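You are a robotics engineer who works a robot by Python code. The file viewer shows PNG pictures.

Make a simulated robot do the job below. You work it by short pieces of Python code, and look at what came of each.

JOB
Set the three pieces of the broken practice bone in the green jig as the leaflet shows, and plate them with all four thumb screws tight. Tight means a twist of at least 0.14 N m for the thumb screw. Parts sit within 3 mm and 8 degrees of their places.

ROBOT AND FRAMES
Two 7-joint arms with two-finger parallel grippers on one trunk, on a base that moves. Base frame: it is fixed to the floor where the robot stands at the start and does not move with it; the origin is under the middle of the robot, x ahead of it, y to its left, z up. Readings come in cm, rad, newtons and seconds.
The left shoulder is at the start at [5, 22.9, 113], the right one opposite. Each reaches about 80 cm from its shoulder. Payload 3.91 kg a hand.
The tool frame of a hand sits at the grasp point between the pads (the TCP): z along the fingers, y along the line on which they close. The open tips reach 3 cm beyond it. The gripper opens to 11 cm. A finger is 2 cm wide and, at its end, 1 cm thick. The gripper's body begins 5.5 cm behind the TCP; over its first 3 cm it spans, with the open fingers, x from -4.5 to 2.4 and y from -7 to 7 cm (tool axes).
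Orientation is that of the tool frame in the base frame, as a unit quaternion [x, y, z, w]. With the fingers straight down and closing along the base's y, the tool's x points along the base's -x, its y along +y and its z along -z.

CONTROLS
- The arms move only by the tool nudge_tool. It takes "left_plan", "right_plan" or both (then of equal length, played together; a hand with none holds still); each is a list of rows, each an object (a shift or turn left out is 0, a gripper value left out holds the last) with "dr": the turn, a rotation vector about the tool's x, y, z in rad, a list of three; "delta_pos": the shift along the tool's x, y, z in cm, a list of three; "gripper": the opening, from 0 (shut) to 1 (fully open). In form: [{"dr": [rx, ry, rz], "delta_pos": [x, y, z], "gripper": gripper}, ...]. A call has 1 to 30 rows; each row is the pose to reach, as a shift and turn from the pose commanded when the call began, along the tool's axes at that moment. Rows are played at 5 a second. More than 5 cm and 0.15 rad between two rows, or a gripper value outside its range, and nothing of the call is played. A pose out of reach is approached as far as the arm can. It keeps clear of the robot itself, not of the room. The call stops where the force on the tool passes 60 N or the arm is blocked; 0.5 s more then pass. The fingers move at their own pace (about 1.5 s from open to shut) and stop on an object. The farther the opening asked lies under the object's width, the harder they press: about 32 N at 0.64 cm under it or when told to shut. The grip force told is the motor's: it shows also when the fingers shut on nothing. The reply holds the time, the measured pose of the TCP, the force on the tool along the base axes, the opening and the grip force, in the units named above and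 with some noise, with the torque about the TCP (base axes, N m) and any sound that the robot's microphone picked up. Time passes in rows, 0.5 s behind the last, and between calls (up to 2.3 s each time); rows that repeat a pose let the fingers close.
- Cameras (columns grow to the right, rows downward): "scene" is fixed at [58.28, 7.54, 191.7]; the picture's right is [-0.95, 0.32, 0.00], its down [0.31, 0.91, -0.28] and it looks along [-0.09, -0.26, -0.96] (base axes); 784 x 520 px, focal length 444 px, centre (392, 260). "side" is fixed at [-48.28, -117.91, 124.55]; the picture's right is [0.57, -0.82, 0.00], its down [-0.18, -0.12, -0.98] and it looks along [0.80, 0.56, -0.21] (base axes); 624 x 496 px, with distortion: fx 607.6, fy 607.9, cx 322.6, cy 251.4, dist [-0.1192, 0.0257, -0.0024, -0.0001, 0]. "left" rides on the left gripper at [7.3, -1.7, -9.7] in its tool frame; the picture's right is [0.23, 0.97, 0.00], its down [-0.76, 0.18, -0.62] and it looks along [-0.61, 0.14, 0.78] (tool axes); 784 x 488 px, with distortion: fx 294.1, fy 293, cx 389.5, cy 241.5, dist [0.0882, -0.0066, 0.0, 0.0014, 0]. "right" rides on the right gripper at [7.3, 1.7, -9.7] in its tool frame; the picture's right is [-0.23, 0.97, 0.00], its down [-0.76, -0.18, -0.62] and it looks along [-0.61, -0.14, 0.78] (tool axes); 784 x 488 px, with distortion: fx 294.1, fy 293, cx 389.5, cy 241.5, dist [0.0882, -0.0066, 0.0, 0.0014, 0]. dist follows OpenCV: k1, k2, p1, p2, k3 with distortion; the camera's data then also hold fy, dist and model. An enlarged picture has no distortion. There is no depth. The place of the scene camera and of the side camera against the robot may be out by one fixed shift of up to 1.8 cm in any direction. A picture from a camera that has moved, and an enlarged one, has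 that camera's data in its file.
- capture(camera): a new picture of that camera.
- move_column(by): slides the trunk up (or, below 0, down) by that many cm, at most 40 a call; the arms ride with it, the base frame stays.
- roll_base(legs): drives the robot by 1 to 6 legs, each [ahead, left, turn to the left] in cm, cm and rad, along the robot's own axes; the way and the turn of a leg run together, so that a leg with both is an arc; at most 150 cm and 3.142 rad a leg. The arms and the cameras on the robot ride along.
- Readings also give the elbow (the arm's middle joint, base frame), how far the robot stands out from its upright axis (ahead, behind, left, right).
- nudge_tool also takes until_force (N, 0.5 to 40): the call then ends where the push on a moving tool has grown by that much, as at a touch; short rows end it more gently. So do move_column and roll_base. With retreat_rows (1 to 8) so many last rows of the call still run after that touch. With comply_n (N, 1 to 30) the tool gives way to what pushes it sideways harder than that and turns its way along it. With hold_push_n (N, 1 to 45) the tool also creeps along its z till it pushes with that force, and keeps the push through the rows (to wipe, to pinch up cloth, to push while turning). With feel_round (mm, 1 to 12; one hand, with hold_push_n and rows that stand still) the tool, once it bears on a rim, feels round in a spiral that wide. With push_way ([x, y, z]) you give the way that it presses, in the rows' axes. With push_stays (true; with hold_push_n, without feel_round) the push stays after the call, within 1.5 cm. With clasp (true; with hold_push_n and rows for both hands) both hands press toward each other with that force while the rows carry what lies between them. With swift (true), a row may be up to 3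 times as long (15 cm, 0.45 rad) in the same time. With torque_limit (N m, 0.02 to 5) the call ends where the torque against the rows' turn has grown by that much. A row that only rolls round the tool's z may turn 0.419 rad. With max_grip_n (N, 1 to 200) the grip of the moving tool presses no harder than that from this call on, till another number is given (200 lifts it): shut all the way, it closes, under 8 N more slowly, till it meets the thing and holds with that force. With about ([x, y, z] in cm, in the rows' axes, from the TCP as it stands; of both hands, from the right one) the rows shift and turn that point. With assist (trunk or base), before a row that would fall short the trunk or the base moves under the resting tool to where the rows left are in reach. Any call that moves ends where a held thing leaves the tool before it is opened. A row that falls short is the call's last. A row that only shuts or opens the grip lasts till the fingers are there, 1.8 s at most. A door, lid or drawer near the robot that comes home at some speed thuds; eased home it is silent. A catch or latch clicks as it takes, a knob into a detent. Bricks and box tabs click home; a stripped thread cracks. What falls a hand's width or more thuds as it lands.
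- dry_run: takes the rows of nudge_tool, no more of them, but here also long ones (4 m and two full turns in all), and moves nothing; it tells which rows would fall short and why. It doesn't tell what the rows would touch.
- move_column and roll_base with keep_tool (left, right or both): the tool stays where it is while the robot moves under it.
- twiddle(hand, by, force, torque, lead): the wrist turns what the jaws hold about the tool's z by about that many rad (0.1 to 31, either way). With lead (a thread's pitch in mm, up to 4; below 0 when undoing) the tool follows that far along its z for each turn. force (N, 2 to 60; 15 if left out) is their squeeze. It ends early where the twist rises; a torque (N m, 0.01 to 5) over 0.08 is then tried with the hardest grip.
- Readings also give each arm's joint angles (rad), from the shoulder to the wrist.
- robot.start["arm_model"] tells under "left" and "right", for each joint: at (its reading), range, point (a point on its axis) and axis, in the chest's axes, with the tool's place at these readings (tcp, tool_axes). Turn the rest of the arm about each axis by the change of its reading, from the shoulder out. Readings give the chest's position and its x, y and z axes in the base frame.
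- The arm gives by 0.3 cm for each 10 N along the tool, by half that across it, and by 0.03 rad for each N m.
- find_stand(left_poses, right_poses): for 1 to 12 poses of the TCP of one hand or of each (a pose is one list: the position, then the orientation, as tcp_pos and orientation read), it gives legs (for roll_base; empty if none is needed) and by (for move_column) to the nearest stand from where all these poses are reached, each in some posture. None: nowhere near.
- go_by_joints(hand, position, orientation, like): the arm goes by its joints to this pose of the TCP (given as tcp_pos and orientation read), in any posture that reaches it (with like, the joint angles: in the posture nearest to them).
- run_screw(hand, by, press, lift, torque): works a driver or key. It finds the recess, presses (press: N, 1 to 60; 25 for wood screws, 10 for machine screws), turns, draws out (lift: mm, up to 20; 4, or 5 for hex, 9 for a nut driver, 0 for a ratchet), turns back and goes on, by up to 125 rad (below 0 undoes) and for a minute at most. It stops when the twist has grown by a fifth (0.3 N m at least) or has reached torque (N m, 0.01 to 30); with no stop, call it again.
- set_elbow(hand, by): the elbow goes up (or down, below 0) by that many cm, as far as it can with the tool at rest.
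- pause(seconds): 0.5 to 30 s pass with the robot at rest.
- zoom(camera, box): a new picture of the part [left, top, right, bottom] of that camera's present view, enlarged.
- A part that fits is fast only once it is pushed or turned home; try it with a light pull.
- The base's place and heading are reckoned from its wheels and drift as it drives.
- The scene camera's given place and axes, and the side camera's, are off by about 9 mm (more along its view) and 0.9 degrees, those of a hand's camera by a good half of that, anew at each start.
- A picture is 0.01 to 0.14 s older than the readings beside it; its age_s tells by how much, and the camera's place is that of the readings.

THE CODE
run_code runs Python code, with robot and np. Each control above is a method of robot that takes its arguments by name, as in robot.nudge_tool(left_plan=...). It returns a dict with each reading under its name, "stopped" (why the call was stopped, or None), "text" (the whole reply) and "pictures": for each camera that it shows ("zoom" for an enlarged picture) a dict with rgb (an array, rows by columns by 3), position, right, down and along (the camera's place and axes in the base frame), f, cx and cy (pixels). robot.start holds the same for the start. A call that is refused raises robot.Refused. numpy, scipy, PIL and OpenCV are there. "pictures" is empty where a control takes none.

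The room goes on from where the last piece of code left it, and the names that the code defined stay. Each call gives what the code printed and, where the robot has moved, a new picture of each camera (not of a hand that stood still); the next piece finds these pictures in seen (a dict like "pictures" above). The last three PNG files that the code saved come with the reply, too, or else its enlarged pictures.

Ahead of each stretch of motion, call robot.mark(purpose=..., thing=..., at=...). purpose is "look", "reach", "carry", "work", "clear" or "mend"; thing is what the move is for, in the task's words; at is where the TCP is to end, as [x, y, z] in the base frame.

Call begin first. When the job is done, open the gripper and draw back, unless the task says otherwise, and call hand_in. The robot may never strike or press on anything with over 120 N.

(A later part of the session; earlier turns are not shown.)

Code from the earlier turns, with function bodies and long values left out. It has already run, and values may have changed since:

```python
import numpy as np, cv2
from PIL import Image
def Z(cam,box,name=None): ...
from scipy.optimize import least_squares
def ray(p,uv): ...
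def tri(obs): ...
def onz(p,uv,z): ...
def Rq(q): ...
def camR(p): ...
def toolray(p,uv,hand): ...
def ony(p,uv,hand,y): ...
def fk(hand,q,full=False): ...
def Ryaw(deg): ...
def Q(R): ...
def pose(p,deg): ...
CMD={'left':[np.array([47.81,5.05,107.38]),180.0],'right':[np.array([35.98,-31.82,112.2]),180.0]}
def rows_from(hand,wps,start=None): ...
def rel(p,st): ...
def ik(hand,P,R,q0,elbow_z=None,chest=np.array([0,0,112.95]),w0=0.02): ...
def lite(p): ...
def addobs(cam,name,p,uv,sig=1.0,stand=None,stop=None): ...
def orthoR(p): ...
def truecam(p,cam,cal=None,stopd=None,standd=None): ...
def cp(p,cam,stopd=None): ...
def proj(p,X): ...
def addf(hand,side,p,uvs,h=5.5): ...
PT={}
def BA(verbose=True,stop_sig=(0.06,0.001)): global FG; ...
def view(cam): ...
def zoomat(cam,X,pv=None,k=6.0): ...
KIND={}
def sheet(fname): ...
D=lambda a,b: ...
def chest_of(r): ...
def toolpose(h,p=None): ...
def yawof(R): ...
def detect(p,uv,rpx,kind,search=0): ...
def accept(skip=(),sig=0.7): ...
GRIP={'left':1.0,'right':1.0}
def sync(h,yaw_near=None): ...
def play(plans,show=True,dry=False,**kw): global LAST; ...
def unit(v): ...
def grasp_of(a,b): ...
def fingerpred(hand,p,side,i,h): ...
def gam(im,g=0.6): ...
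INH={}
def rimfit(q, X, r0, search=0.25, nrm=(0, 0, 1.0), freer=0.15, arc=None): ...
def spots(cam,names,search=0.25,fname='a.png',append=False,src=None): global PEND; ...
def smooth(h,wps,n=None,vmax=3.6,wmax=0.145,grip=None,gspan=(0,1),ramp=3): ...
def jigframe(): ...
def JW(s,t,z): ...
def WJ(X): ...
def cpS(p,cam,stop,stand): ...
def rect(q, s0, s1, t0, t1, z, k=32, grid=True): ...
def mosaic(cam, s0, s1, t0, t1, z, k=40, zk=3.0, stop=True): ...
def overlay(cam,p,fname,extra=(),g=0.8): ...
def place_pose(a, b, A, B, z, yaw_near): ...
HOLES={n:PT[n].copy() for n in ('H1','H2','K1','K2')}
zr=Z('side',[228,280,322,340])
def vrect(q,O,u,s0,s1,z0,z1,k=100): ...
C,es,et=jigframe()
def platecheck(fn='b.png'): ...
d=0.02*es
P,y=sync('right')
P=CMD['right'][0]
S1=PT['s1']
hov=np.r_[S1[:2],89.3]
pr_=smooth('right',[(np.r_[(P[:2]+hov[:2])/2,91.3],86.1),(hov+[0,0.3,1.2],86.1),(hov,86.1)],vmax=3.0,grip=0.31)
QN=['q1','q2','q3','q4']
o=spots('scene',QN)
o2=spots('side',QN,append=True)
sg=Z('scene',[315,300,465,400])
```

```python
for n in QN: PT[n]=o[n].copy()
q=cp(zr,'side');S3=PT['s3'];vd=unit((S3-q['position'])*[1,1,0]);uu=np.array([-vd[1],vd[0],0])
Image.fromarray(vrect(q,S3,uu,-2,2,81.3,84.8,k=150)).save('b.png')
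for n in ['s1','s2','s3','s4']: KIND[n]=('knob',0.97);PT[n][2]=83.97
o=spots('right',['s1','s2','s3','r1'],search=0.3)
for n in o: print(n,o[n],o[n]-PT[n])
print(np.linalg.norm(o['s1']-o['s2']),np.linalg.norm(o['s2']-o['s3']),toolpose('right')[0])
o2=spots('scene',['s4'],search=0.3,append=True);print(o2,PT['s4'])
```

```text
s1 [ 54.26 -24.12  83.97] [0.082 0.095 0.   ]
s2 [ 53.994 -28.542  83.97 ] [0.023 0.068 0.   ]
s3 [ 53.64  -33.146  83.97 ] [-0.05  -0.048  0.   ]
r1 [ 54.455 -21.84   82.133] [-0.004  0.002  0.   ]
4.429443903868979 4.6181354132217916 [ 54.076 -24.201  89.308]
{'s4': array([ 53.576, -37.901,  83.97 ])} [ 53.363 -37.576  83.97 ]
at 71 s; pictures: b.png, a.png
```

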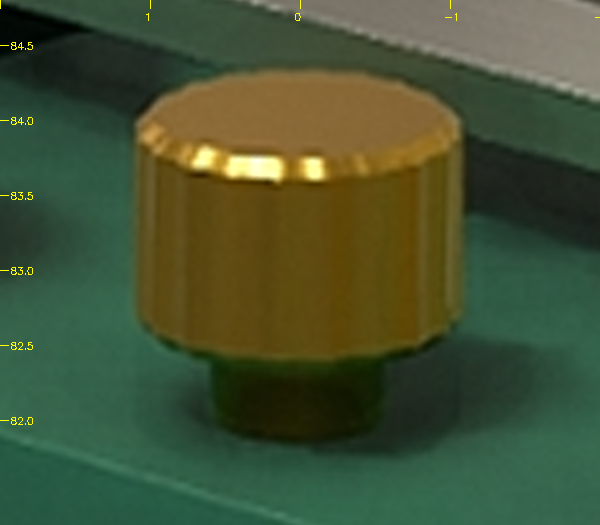

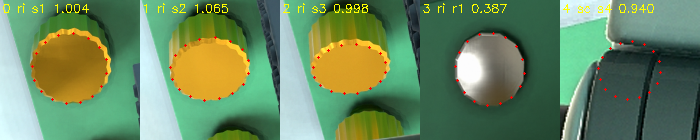

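```python
def knobfit(q,X,rad=1.065,span=100):
    # X: centre of the upper rim; fits the far-side outline of the gold knob
    k=150;g=np.arange(-1.7,1.7,1/k);A,B=np.meshgrid(g,g)
    vd=unit((X-q['position'])*[1,1,0]);uu=np.array([-vd[1],vd[0],0])
    P3=X+A.reshape(-1,1)*uu+B.reshape(-1,1)*vd
    uv=proj(q,P3).astype(np.float32).reshape(len(g),len(g),2);im=cv2.remap(q['rgb'],uv[...,0],uv[...,1],cv2.INTER_LINEAR)
    f=cv2.GaussianBlur(im.astype(np.float32),(0,0),2);s=(f[...,0]-0.55*f[...,1]-0.45*f[...,2])/(f.sum(2)/3+15)
    gold=((s>0.22)&(f[...,0]>f[...,1]*1.02))|(f.min(2)>235)
    n,lab=cv2.connectedComponents(gold.astype(np.uint8));c0=len(g)//2;m=lab==lab[c0,c0]
    c=np.zeros(2)
    for it in range(3):
        pts_=[]
        for th in np.radians(np.linspace(90-span,90+span,90)):
            rr=np.arange(0.6,1.55,0.004);xy=c+np.outer(rr,[np.cos(th),np.sin(th)]);ij=np.clip(np.round((xy+1.7)*k).astype(int),0,len(g)-1)
            ins=m[ij[:,1],ij[:,0]]
            if ins.any() and not ins[-1]: pts_.append(xy[np.nonzero(ins)[0].max()])
        pts_=np.array(pts_)
        s_=least_squares(lambda x:np.r_[np.linalg.norm(pts_-x[:2],axis=1)-x[2],3*(x[2]-rad)],[*c,rad],loss='soft_l1',f_scale=0.03);c=s_.x[:2]
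    vis=gam(im,0.7).copy();cv2.circle(vis,tuple(np.round((c+1.7)*k).astype(int).tolist()),int(s_.x[2]*k),(255,0,0),2)
    return X+c[0]*uu+c[1]*vd,s_.x[2],cv2.resize(vis,(200,200),interpolation=cv2.INTER_AREA)
def knobs(cam,d,fname='a.png'):
    pv=view(cam);out={};V=[]
    for n,X in d.items():
        p=zoomat(cam,X,pv,k=5)
        if p is None: continue
        C_,rr,vis=knobfit(cp(p,cam),X);out[n]=C_;cv2.putText(vis,f'{n} {rr:.3f}',(2,12),0,0.4,(255,255,0),1);V.append(vis)
    Image.fromarray(np.hstack(V)).save(fname);return out
for n in ['s1','s2','s3','s4']: PT[n][2]=83.95
o=knobs('right',{n:PT[n] for n in ['s1','s2','s3']})
for n in o: print(n,o[n],o[n]-PT[n])
print(np.linalg.norm(o['s1']-o['s2']),np.linalg.norm(o['s2']-o['s3']))
```

```text
s1 [ 54.303 -24.051  83.95 ] [0.125 0.164 0.   ]
s2 [ 53.987 -28.55   83.95 ] [0.016 0.06  0.   ]
s3 [ 53.67  -33.072  83.95 ] [-0.02   0.026  0.   ]
4.5092732390853145 4.533901866081408
at 71 s; pictures: a.png
```

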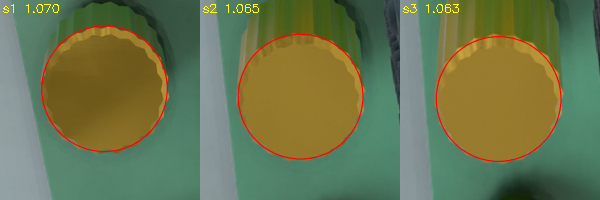

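```python
def tw(h,v):
    P,R=toolpose(h);return P+R@v
def pick_screw(X,zg=85.8):
    P,y=sync('right');G=np.r_[X[:2],zg]
    pr_=[(np.r_[G[:2],z],y,0.31) for z in (P[2]-0.7,P[2]-1.9,zg+0.6,zg+0.1,zg)]+[(G,y,0.0)]
    r=play({'right':pr_},max_grip_n=20)
    P,R=toolpose('right')
    o=knobs('right',{'held':np.r_[P[:2],83.95]});v=R.T@(o['held']-P);print('in hand',v)
    return v
vin=pick_screw(o['s1'])
o=spots('right',['r1'],fname='b.png');print(o['r1']-PT['r1'])
zs1=Z('right',[290,120,480,280],'c.png')
```

```text
right cmd [ 54.303 -24.051  85.8  ] 86.05 cam [ 54.303 -24.197  85.777] 86.11 [0.006 0.   ] tcp [54.19, -24.26, 85.76] F [0.7, -0.2, -0.4] T [0.0, 0.06, -0.01] w 2.1 18.8 q [1.485, 0.848, -1.765, 1.993, -1.737, 1.358, -0.344]
stopped: None ['clock: 72.5', "right joints allow a turn about the tool's z of: [3.316, -2.618]"]
in hand [ 0.054 -0.01   1.827]
[ 0.075 -0.091  0.   ]
at 73 s; pictures: scene, right, side, a.png, b.png, c.png
```

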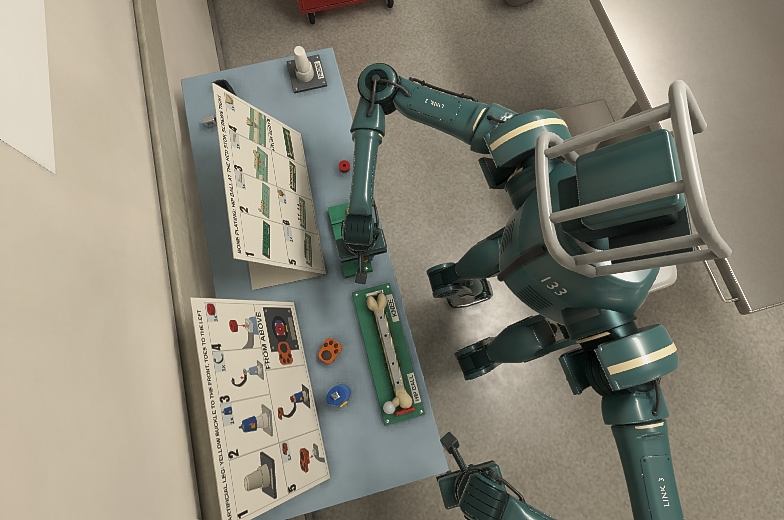

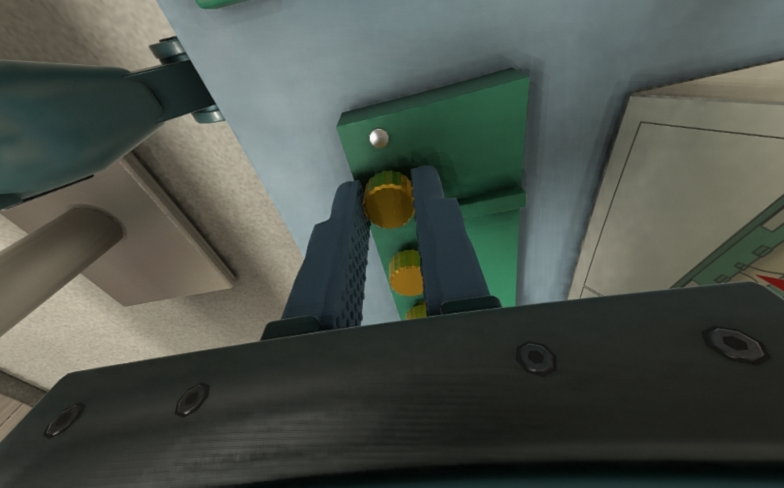

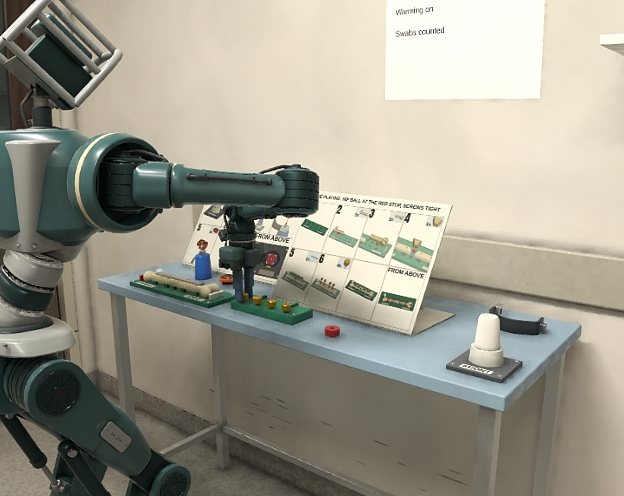

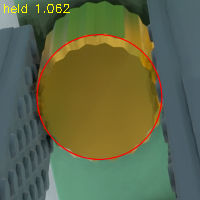

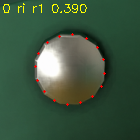

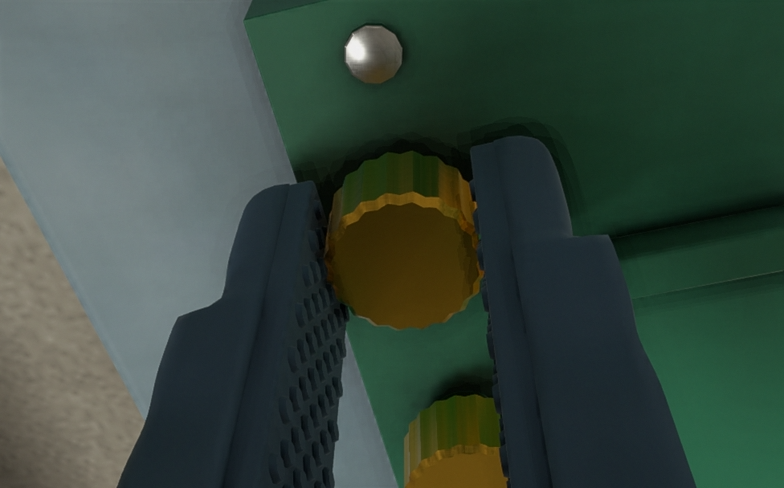

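```python
P,y=sync('right');CMD['right'][0]=P-np.r_[(o['r1']-PT['r1'])[:2],0];P=CMD['right'][0].copy()
robot.mark(purpose='carry',thing='first thumb screw to the outer hip-side hole',at=[float(PT['q1'][0]),float(PT['q1'][1]),89.0])
r=play({'right':[(P+[0,0,z],y,None) for z in (0.4,0.9,1.4,1.9,2.4,2.9)]},until_force=8)
P,R=toolpose('right')
zs2=Z('side',[195,262,299,330]);q=cp(zs2,'side');S=P+R@vin;vd=unit((S-q['position'])*[1,1,0]);uu=np.array([-vd[1],vd[0],0])
print(S)
Image.fromarray(vrect(q,S,uu,-3,3,81.5,88,k=110)).save('b.png')
zs1=Z('right',[320,130,450,240],'c.png')
```

```text
right cmd [ 54.228 -24.106  88.677] 86.11 cam [ 54.331 -24.101  88.745] 86.03 [0.005 0.   ] tcp [54.25, -24.18, 88.67] F [-0.5, 0.2, -0.6] T [-0.02, -0.04, 0.01] w 2.1 18.7 q [1.536, 0.862, -1.724, 2.019, -1.676, 1.415, -0.346]
stopped: None ['clock: 74.2', "right joints allow a turn about the tool's z of: [3.316, -2.618]"]
[ 54.334 -24.046  86.918]
at 74 s; pictures: scene, right, side, b.png, c.png
```

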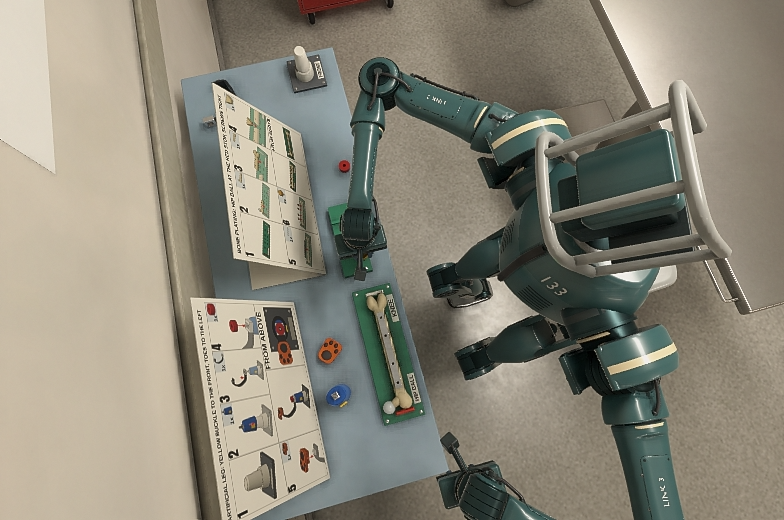

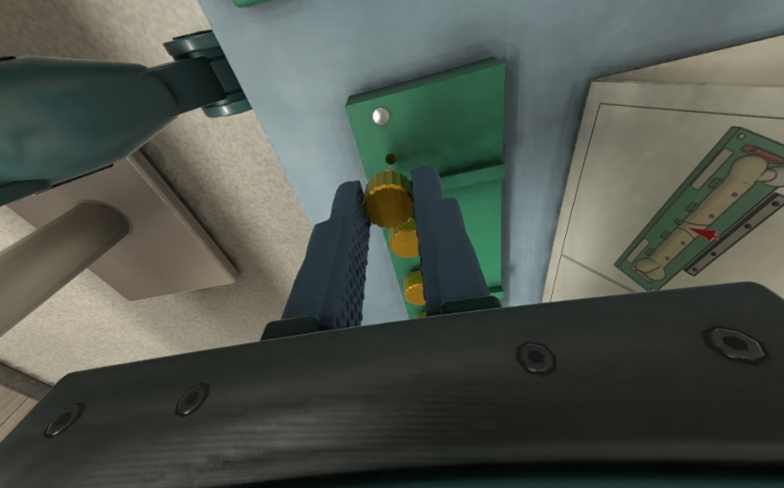

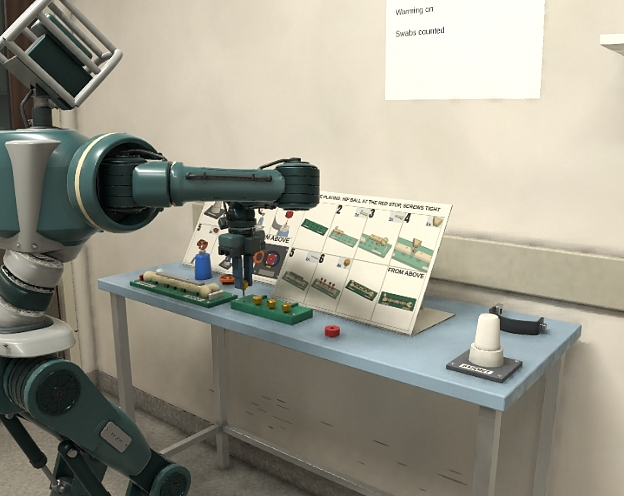

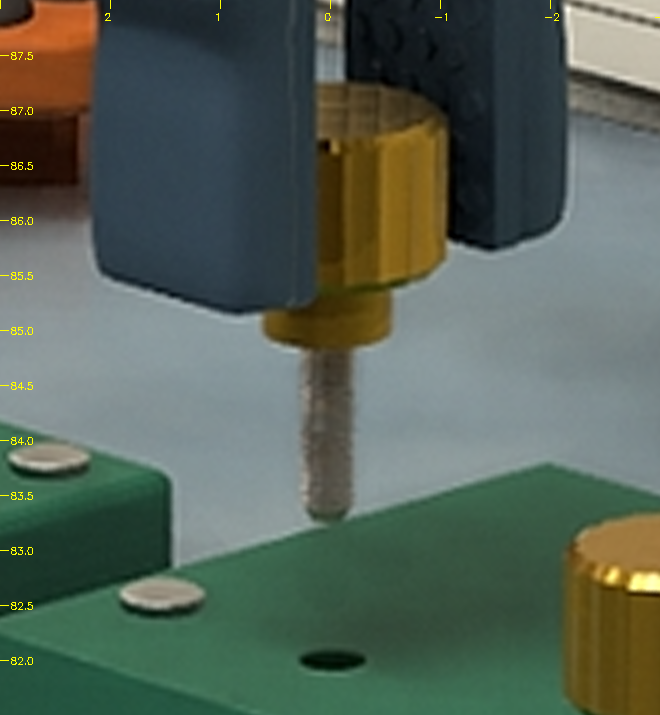

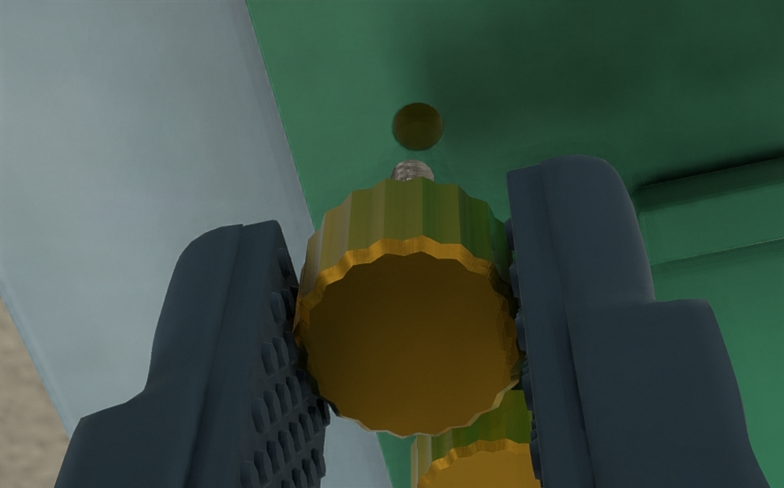

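```python
def toolrect(p,z,half=1.2,k=160,c=(0,0)):
    q=cp(p,'right');P,R=toolpose('right',p)
    g=np.arange(-half,half,1/k);A,B=np.meshgrid(g,g)   # columns: tool y, rows: -tool x
    X=P+(np.stack([c[0]-B.ravel(),c[1]+A.ravel(),np.full(A.size,z)],1))@R.T
    uv=proj(q,X).astype(np.float32).reshape(len(g),len(g),2);im=gam(cv2.remap(p['rgb'],uv[...,0],uv[...,1],cv2.INTER_CUBIC),0.7).copy()
    return im
def tipview(p,v,zt):
    im=toolrect(p,zt,half=0.8,k=250);c=(int(200+v[1]*250),int(200-v[0]*250));cv2.circle(im,c,int(0.25*250),(255,0,0),1);return im
Image.fromarray(tipview(zs1,vin,5.37)).save('a.png')
TIPZ=vin[2]+3.62
tq=PT['q1']+0.045*es
CMD['right'][0]=P0=np.array([54.26,-24.12,88.70]);y=CMD['right'][1]
T=tq-Ryaw(86.1)@vin;T[2]=84.11+TIPZ+1.0
pr_=smooth('right',[(P0+[0.1,3,3.0],86.1),(np.r_[(P0[:2]+T[:2])/2,93.0],86.1),(T+[0,-0.25,1.7],86.1),(T,86.1)],vmax=3.0)
print(play({'right':pr_},dry=True))
r=play({'right':pr_})
P,R=toolpose('right')
o=spots('right',['q1','q2'],search=0.35,fname='b.png');print({n:WJ(o[n])-WJ(PT[n]) for n in o},np.linalg.norm(o['q1']-o['q2']))
zs1=Z('right',[310,110,470,270],'c.png')
```

```text
every row is in reach
right cmd [55.926  7.442 90.557] 86.1 cam [56.046  7.455 90.667] 86.08 [0.006 0.001] tcp [56.01, 7.3, 90.66] F [-0.6, -0.2, -0.2] T [-0.02, 0.02, 0.02] w 2.1 19.0 q [1.543, -0.145, -1.66, 1.285, -1.58, 1.48, -0.082]
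stopped: None ['clock: 77.6', "right joints allow a turn about the tool's z of: [2.967, -2.793]"]
{'q1': array([0.106, 0.044, 0.   ]), 'q2': array([0.119, 0.046, 0.   ])} 4.489452859937
at 78 s; pictures: scene, right, side, a.png, b.png, c.png
```

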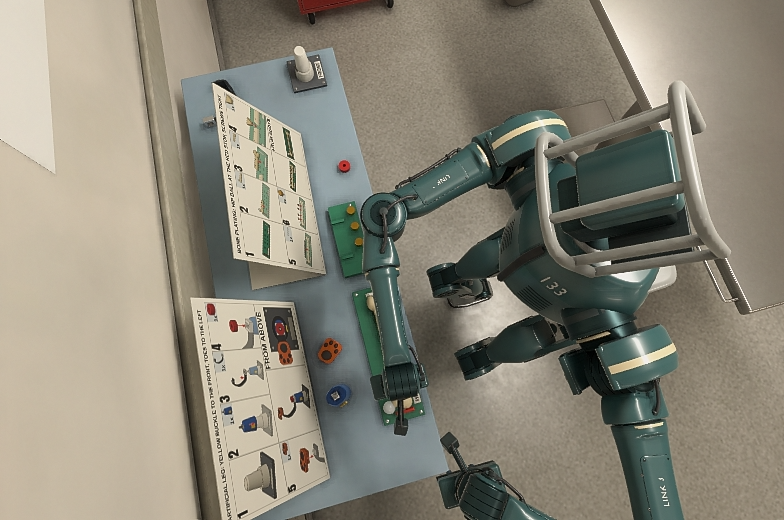

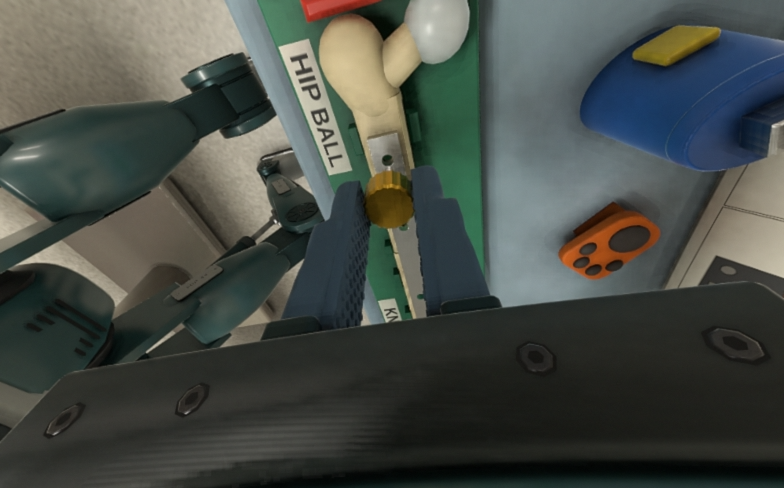

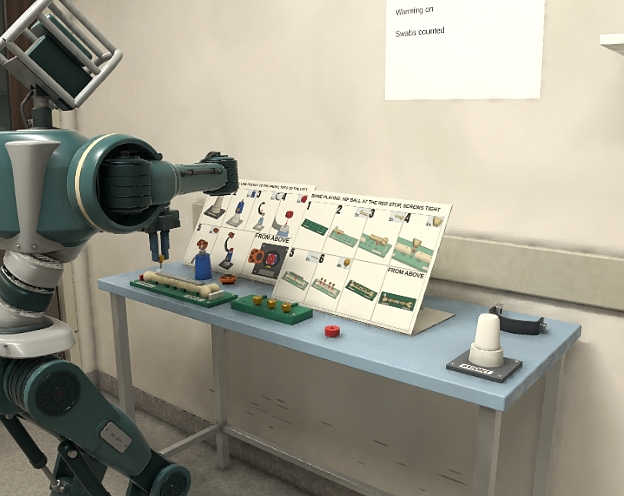

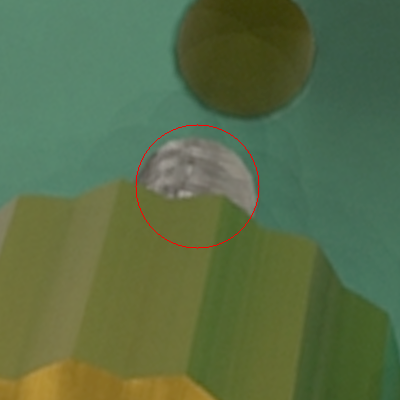

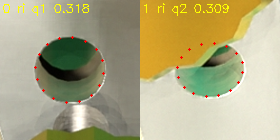

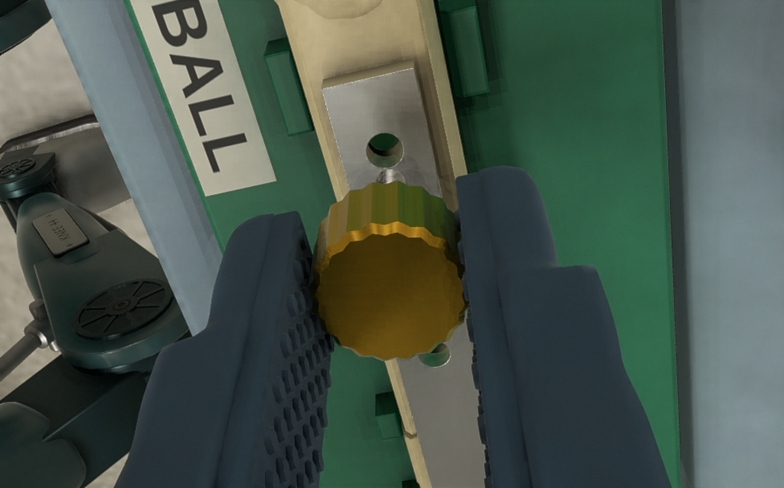

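```python
def sideview(X,z0=83.3,z1=87.3,k=130,half=1.6):
    p=zoomat('side',X);q=cp(p,'side');vd=unit((X-q['position'])*[1,1,0]);uu=np.array([-vd[1],vd[0],0])
    return vrect(q,X,uu,-half,half,z0,z1,k=k),uu,vd
im,uu,vd=sideview(PT['q1']);print('uu in s,t',uu@es,uu@et)
Image.fromarray(im).save('a.png')
tipv=np.array([0.02,-0.015,TIPZ])
tip=P+R@tipv;print('tip',WJ(tip),'hole',WJ(o['q1']),'tip-hole along uu',(tip-o['q1'])@uu)
```

```text
uu in s,t 0.5928478262552065 -0.8053145068260456
tip [ 7.876 -0.369 85.22 ] hole [ 7.94  -0.472 84.11 ] tip-hole along uu -0.1213607895785065
at 78 s; pictures: a.png
```

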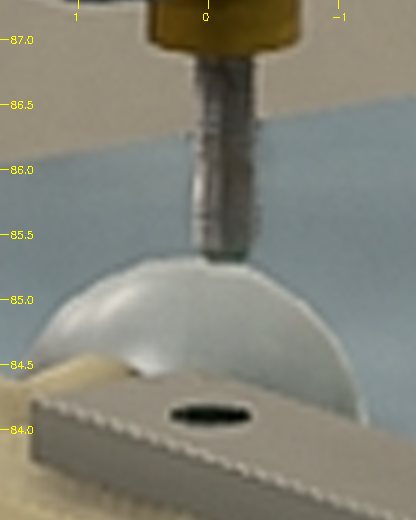

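```python
P,y=sync('right');d=0.07*es-0.095*et
r=play({'right':[(P+d*0.7+[0,0,-0.4],y,None),(P+d+[0,0,-0.75],y,None),(P+d+[0,0,-0.95],y,None)]})
def tipcheck(qn,fn='a.png'):
    P,R=toolpose('right');im,uu,vd=sideview(PT[qn])
    tip=P+R@tipv;p=zoomat('right',PT[qn]);q=cp(p,'right')
    Xc,rr,uv,vis=rimfit(q,PT[qn],0.315,0.3,arc=(10,170),freer=0.02)
    print('tip',WJ(tip),'hole',WJ(Xc),'tip-hole',WJ(tip)-WJ(Xc),'along uu',(tip-Xc)@uu)
    w=WJ(Xc);a=gam(rect(q,w[0]-1.3,w[0]+1.3,w[1]-1.3,w[1]+1.3,84.11,k=200)[:520,:520],0.8).copy();cv2.circle(a,(260,260),63,(255,0,0),1)
    Image.fromarray(np.hstack([im[:520],a])).save(fn)
    return tip,Xc
tipcheck('q1')
```

```text
right cmd [55.956  7.531 89.717] 86.08 cam [55.96   7.43  89.897] 86.13 [ 0.005 -0.001] tcp [55.96, 7.49, 89.67] F [-0.2, 0.3, -0.5] T [0.01, -0.01, 0.01] w 2.1 18.9 q [1.527, -0.15, -1.674, 1.278, -1.59, 1.464, -0.08]
stopped: None ['clock: 78.4', "right joints allow a turn about the tool's z of: [3.142, -2.793]"]
tip [ 7.832 -0.458 84.45 ] hole [ 7.567 -0.532 84.11 ] tip-hole [0.264 0.074 0.34 ] along uu 0.09745978611083535
at 78 s; pictures: scene, right, side, a.png
```

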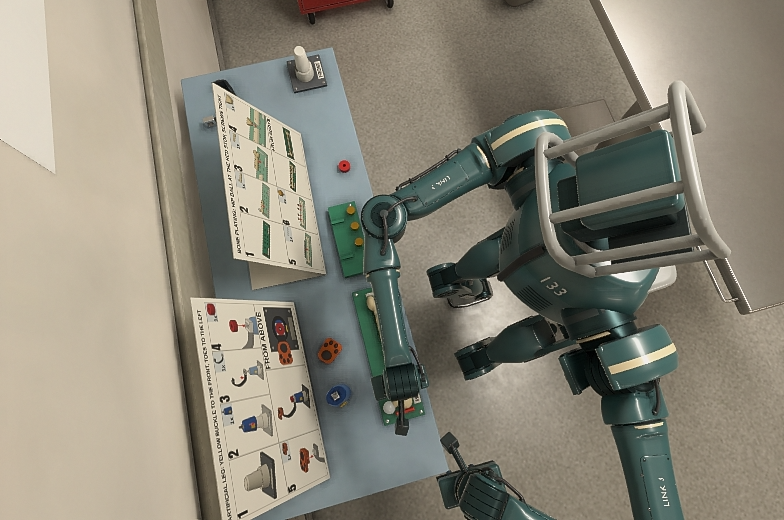

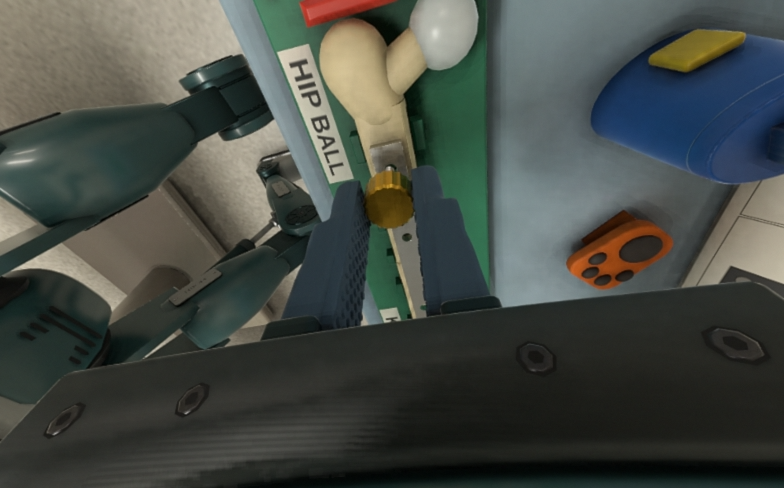

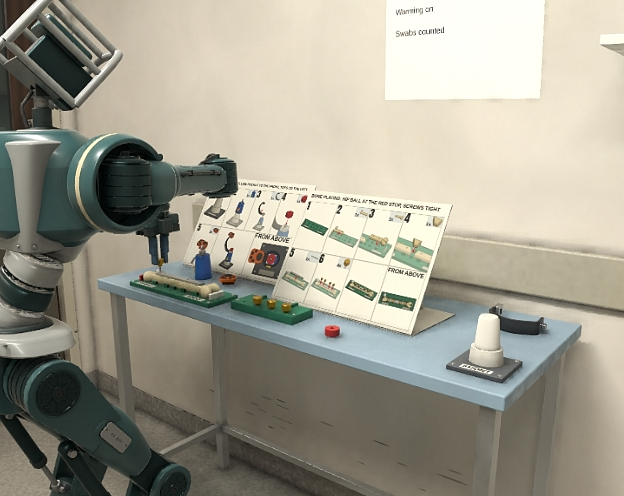

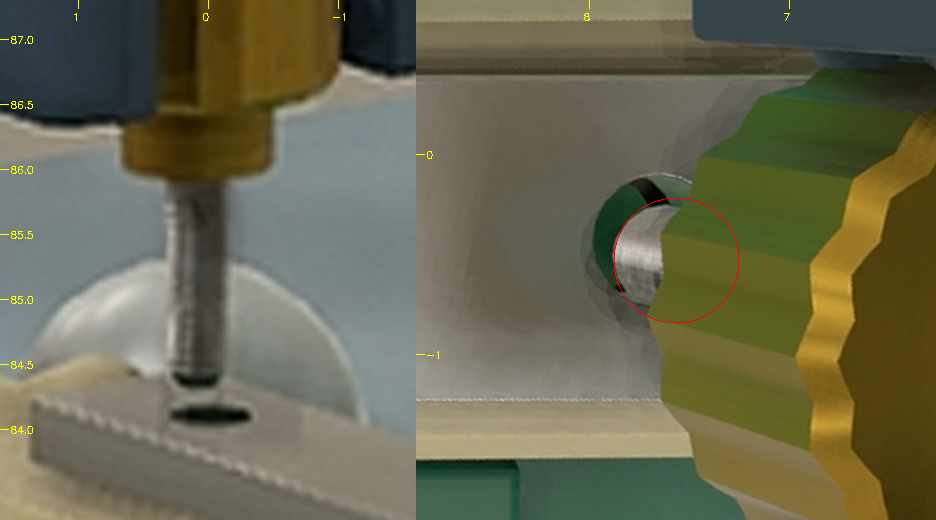

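```python
P,y=sync('right');d=-0.065*es+0.035*et
r=play({'right':[(P+d+[0,0,-z],y,None) for z in (0.1,0.3,0.55,0.8,1.05,1.3,1.55,1.8,2.0)]},until_force=3)
_=tipcheck('q1')
```

```text
right cmd [55.991  7.363 87.897] 86.13 cam [56.111  7.482 88.18 ] 86.15 [0.004 0.   ] tcp [56.01, 7.26, 88.05] F [0.0, 0.5, 0.1] T [0.0, -0.01, 0.0] w 2.1 18.7 q [1.501, -0.152, -1.695, 1.267, -1.609, 1.442, -0.086]
stopped: stopped in row 9 (right hand): the force on the tool changed by as much as was asked; the commanded pose now lies on the row's line, as far along as the tool got ['clock: 80.8', "right joints allow a turn about the tool's z of: [3.142, -2.793]", "stopped in row 9 (right hand): the force on the tool changed by as much as was asked; the commanded pose now lies on the row's line, as far along as the tool got"]
tip [ 7.9   -0.319 82.733] hole [ 7.574 -0.636 84.11 ] tip-hole [ 0.325  0.317 -1.377] along uu -0.06267657555453324
at 81 s; pictures: scene, right, side, a.png
```

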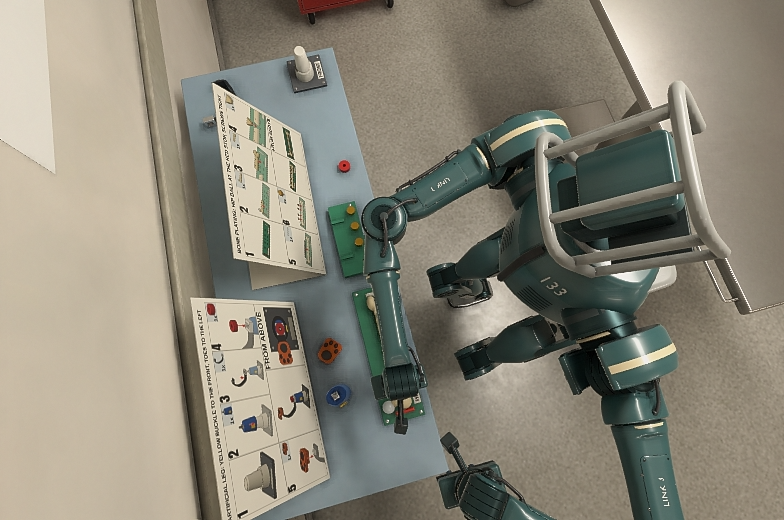

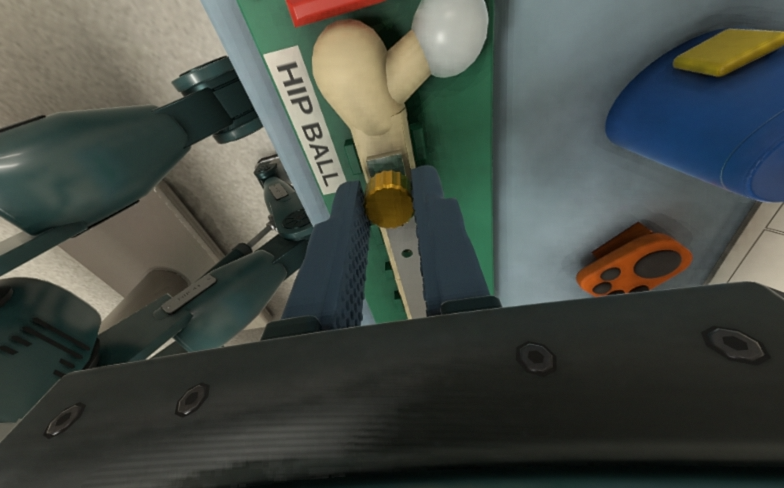

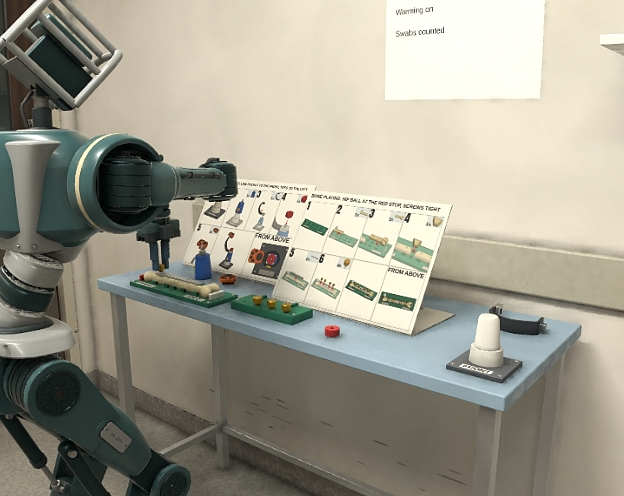

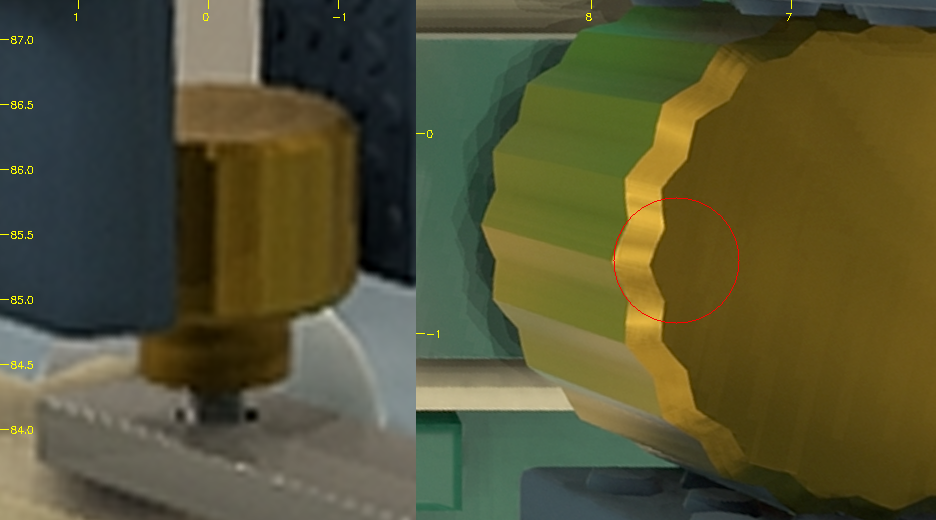

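```python
def leave_and_hover(Xs,name,zh=89.3):
    P,y=sync('right');GRIP['right']=0.28
    robot.mark(purpose='clear',thing='thumb screw in the plate',at=[float(P[0]),float(P[1]),float(P[2]+2.6)])
    r=play({'right':[(P,y,0.28),(P+[0,0,0.8],y,0.28),(P+[0,0,2.6],y,0.29)]},show=False)
    hov=np.r_[Xs[:2],zh]
    robot.mark(purpose='reach',thing=name,at=[float(Xs[0]),float(Xs[1]),85.8])
    pr_=smooth('right',[(P+[-0.1,-3,3.8],86.1),(np.r_[(P[:2]+hov[:2])/2,92.3],86.1),(hov+[0,0.3,1.3],86.1),(hov,86.1)],vmax=3.2,grip=0.31)
    return play({'right':pr_})
PT['s2']=np.array([53.987,-28.55,83.95]);PT['s3']=np.array([53.67,-33.06,83.95]);PT['s4']=np.array([53.36,-37.56,83.95])
r=leave_and_hover(PT['s2'],'second thumb screw')
def holes_scene(names,fn='b.png'):
    o=spots('scene',names,fname=fn);print({n:WJ(o[n]) for n in o})
    for n in o: PT[n]=o[n].copy()
    sg=Z('scene',[315,300,465,400]);im=rect(cp(sg,'scene'),-10,10,-3,2,84.11,k=55)
    a=np.array(Image.open(fn));pad=np.zeros((140,im.shape[1],3),np.uint8);pad[:,:a.shape[1]]=a
    Image.fromarray(np.vstack([im,pad])).save(fn)
holes_scene(['q2','q3','q4'])
o=knobs('right',{n:PT[n] for n in ['s2','s3']});print(o,np.linalg.norm(o['s2']-o['s3']))
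```

```text
right cmd [ 53.987 -28.55   89.3  ] 86.1 cam [ 53.667 -28.636  89.18 ] 86.06 [0.006 0.001] tcp [53.65, -28.59, 89.15] F [-0.7, 0.3, -0.3] T [0.02, 0.0, 0.02] w 3.29 0.1 q [1.538, 1.007, -1.717, 2.054, -1.674, 1.419, -0.456]
stopped: None ['clock: 85.7', "right joints allow a turn about the tool's z of: [3.491, -2.443]"]
{'q2': array([ 3.305, -0.483, 84.11 ]), 'q3': array([-3.486, -0.505, 84.11 ]), 'q4': array([-7.985, -0.52 , 84.11 ])}
{'s2': array([ 54.059, -28.564,  83.95 ]), 's3': array([ 53.749, -33.05 ,  83.95 ])} 4.496636429921433
at 86 s; pictures: scene, right, side, b.png, a.png
```

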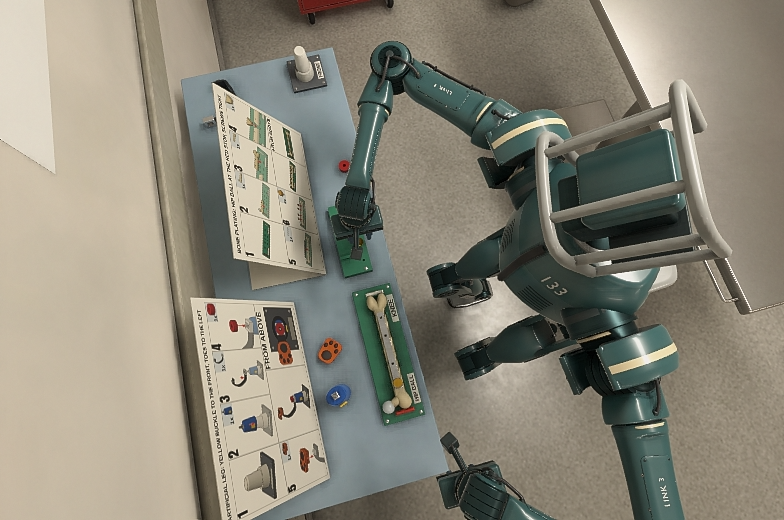

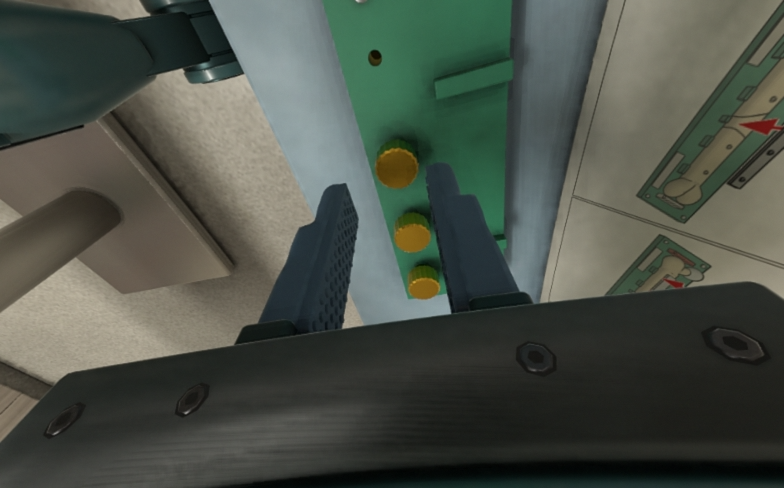

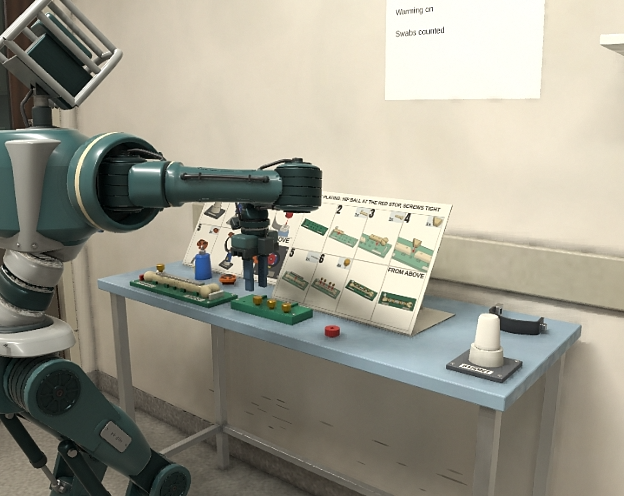

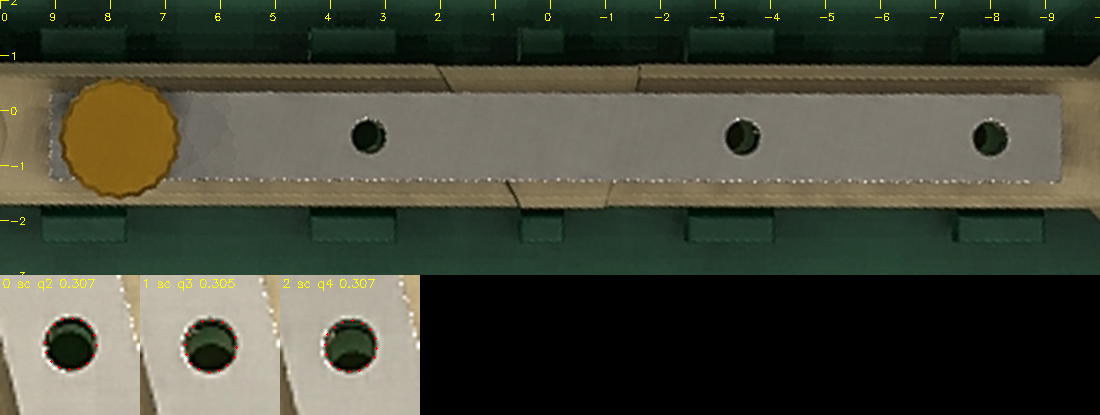

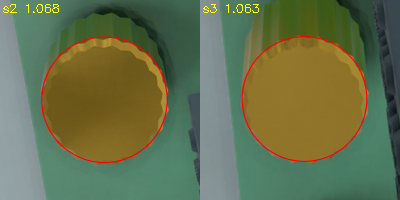

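```python
vin=pick_screw(o['s2']);print(vin)
def carry_screw(Xs,qn,name,gap=0.95):
    global tipv,TIPZ
    P,R=toolpose('right');y=CMD['right'][1]=yawof(R)
    P0=np.r_[(Xs-R@vin)[:2],P[2]];CMD['right'][0]=P0
    TIPZ=vin[2]+3.62;tipv=np.array([vin[0]-0.03,vin[1],TIPZ])
    T=PT[qn]-Ryaw(86.1)@tipv-[0.08,0,0];T[2]=84.11+TIPZ+gap
    robot.mark(purpose='carry',thing=name,at=[float(T[0]),float(T[1]),88.2])
    lift=[(P0+[0,0,z],y,None) for z in (0.4,1.1,1.9,2.9)]
    CMD['right'][0]=lift[-1][0]
    far=np.linalg.norm(T[:2]-P0[:2])
    rest=smooth('right',[(P0+[0.05,1.5,5.6],86.1),(np.r_[(P0[:2]+T[:2])/2,93.6],86.1),(T+[0,-0.6,2.7],86.1),(T+[0,0,1.2],86.1),(T,86.1)],vmax=3.0,ramp=2)
    CMD['right'][0]=P0
    return play({'right':lift+rest})
def hovercheck(qn,other=()):
    P,R=toolpose('right');tip=P+R@tipv
    o=spots('right',[qn]+list(other),search=0.4,fname='b.png');print({n:WJ(o[n])-WJ(PT[n]) for n in o})
    im,uu,vd=sideview(PT[qn]);print('tip-hole',WJ(tip)-WJ(o[qn]),'along uu',(tip-o[qn])@uu,'uu',uu@es,uu@et)
    p=zoomat('right',tip);a=tipview(p,tipv,TIPZ-0.16);a=np.vstack([a,np.zeros((120,400,3),np.uint8)])
    Image.fromarray(np.hstack([im[:520],a])).save('a.png');return tip,o
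r=carry_screw(PT['s2'],'q4','second thumb screw to the outer knee-side hole')
tip,o=hovercheck('q4',['q3'])
print(np.linalg.norm(o['q4']-o['q3']))
```

```text
right cmd [ 54.059 -28.564  85.8  ] 86.06 cam [ 54.132 -28.492  85.893] 86.13 [0.005 0.001] tcp [54.22, -28.58, 85.55] F [0.0, -0.1, 0.3] T [0.0, 0.02, 0.02] w 2.1 19.2 q [1.468, 0.979, -1.745, 2.009, -1.74, 1.356, -0.461]
stopped: None ['clock: 87.8', "right joints allow a turn about the tool's z of: [3.491, -2.443]"]
in hand [-0.202 -0.028  1.943]
[-0.202 -0.028  1.943]
right cmd [54.815 -8.102 90.623] 86.1 cam [55.08  -8.089 90.537] 86.08 [0.006 0.003] tcp [55.06, -8.28, 90.52] F [0.9, 0.1, -0.1] T [0.0, 0.04, -0.02] w 2.1 19.1 q [1.545, 0.363, -1.674, 1.791, -1.625, 1.463, -0.08]
stopped: None ['clock: 91.3', "right joints allow a turn about the tool's z of: [3.142, -2.793]"]
{'q4': array([0.103, 0.025, 0.   ]), 'q3': array([0.096, 0.027, 0.   ])}
tip-hole [-0.059  0.189  0.863] along uu -0.18294629973400892 uu 0.641365037515144 -0.7672358754993135
4.492473942037351
at 91 s; pictures: scene, right, side, b.png, a.png
```

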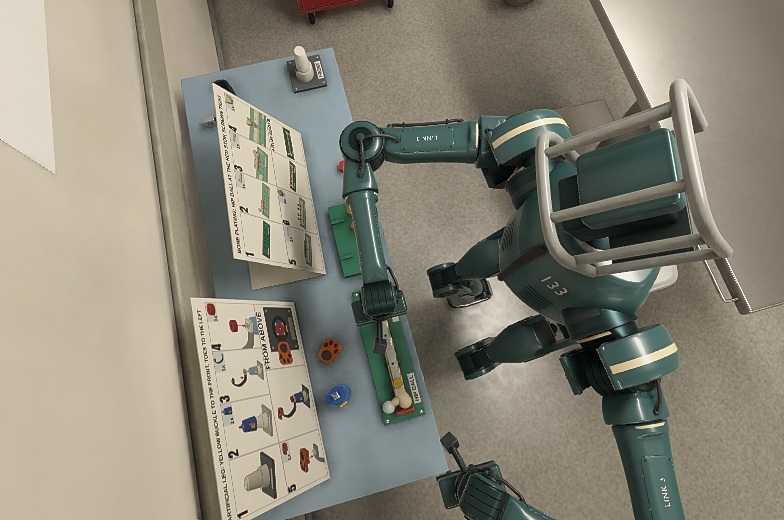

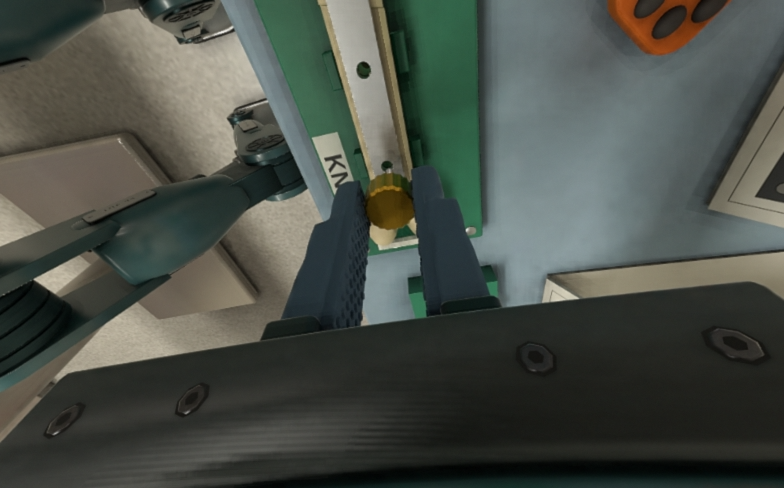

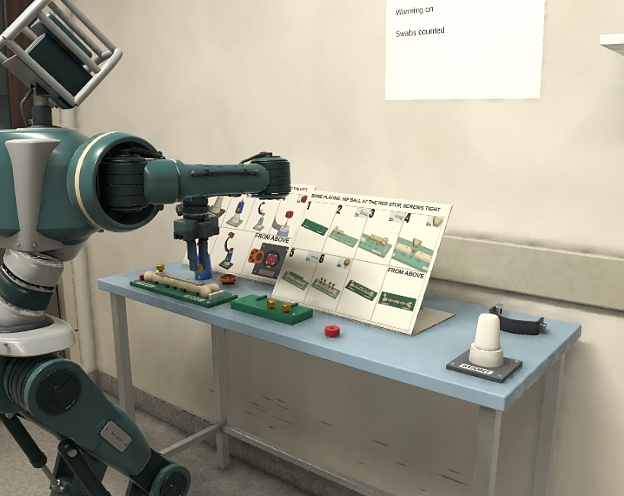

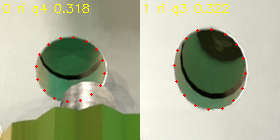

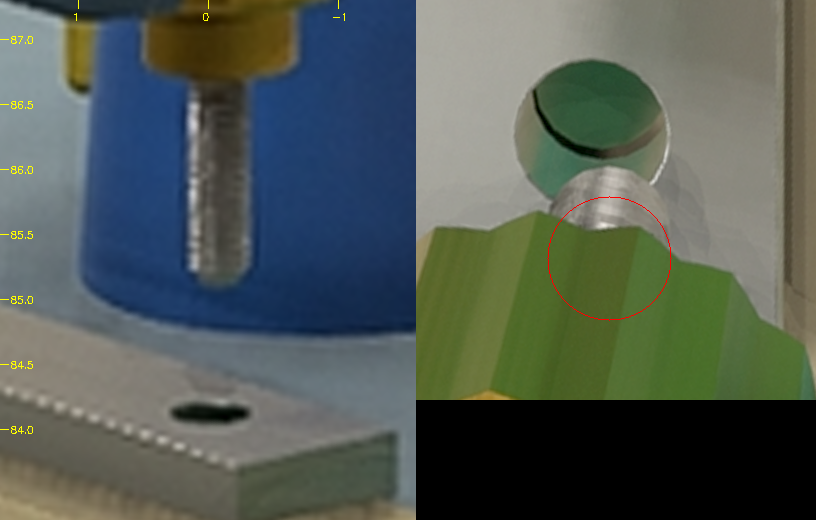

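```python
tipv=np.array([-0.055,-0.02,5.44]);TIPZ=5.44
def approach(ds,dt,dz):
    P,y=sync('right');d=ds*es+dt*et
    return play({'right':[(P+d*0.7+[0,0,-0.42*dz],y,None),(P+d+[0,0,-0.8*dz],y,None),(P+d+[0,0,-dz],y,None)]})
def tipcheck(qn,fn='a.png'):
    P,R=toolpose('right');im,uu,vd=sideview(PT[qn]);tip=P+R@tipv;p=zoomat('right',PT[qn]);q=cp(p,'right')
    print('tip',WJ(tip),'uu',uu@es,uu@et)
    w=WJ(tip);a=gam(rect(q,w[0]-1.3,w[0]+1.3,w[1]-1.3,w[1]+1.3,84.11,k=200)[:520,:520],0.8).copy();cv2.circle(a,(260,260),63,(255,0,0),1)
    Image.fromarray(np.hstack([im[:520],a])).save(fn)
r=approach(-0.10,-0.17,0.75)
tipcheck('q4')
```

```text
right cmd [54.903 -8.177 89.787] 86.08 cam [54.77  -8.34  89.795] 86.06 [0.006 0.002] tcp [54.8, -8.36, 89.67] F [-1.5, 0.7, 0.6] T [-0.03, -0.01, 0.0] w 2.1 18.3 q [1.532, 0.367, -1.684, 1.801, -1.641, 1.452, -0.072]
stopped: None ['clock: 92.1', "right joints allow a turn about the tool's z of: [3.142, -2.793]"]
tip [-8.042 -0.589 84.355] uu 0.641365037515144 -0.7672358754993135
at 92 s; pictures: scene, right, side, a.png
```

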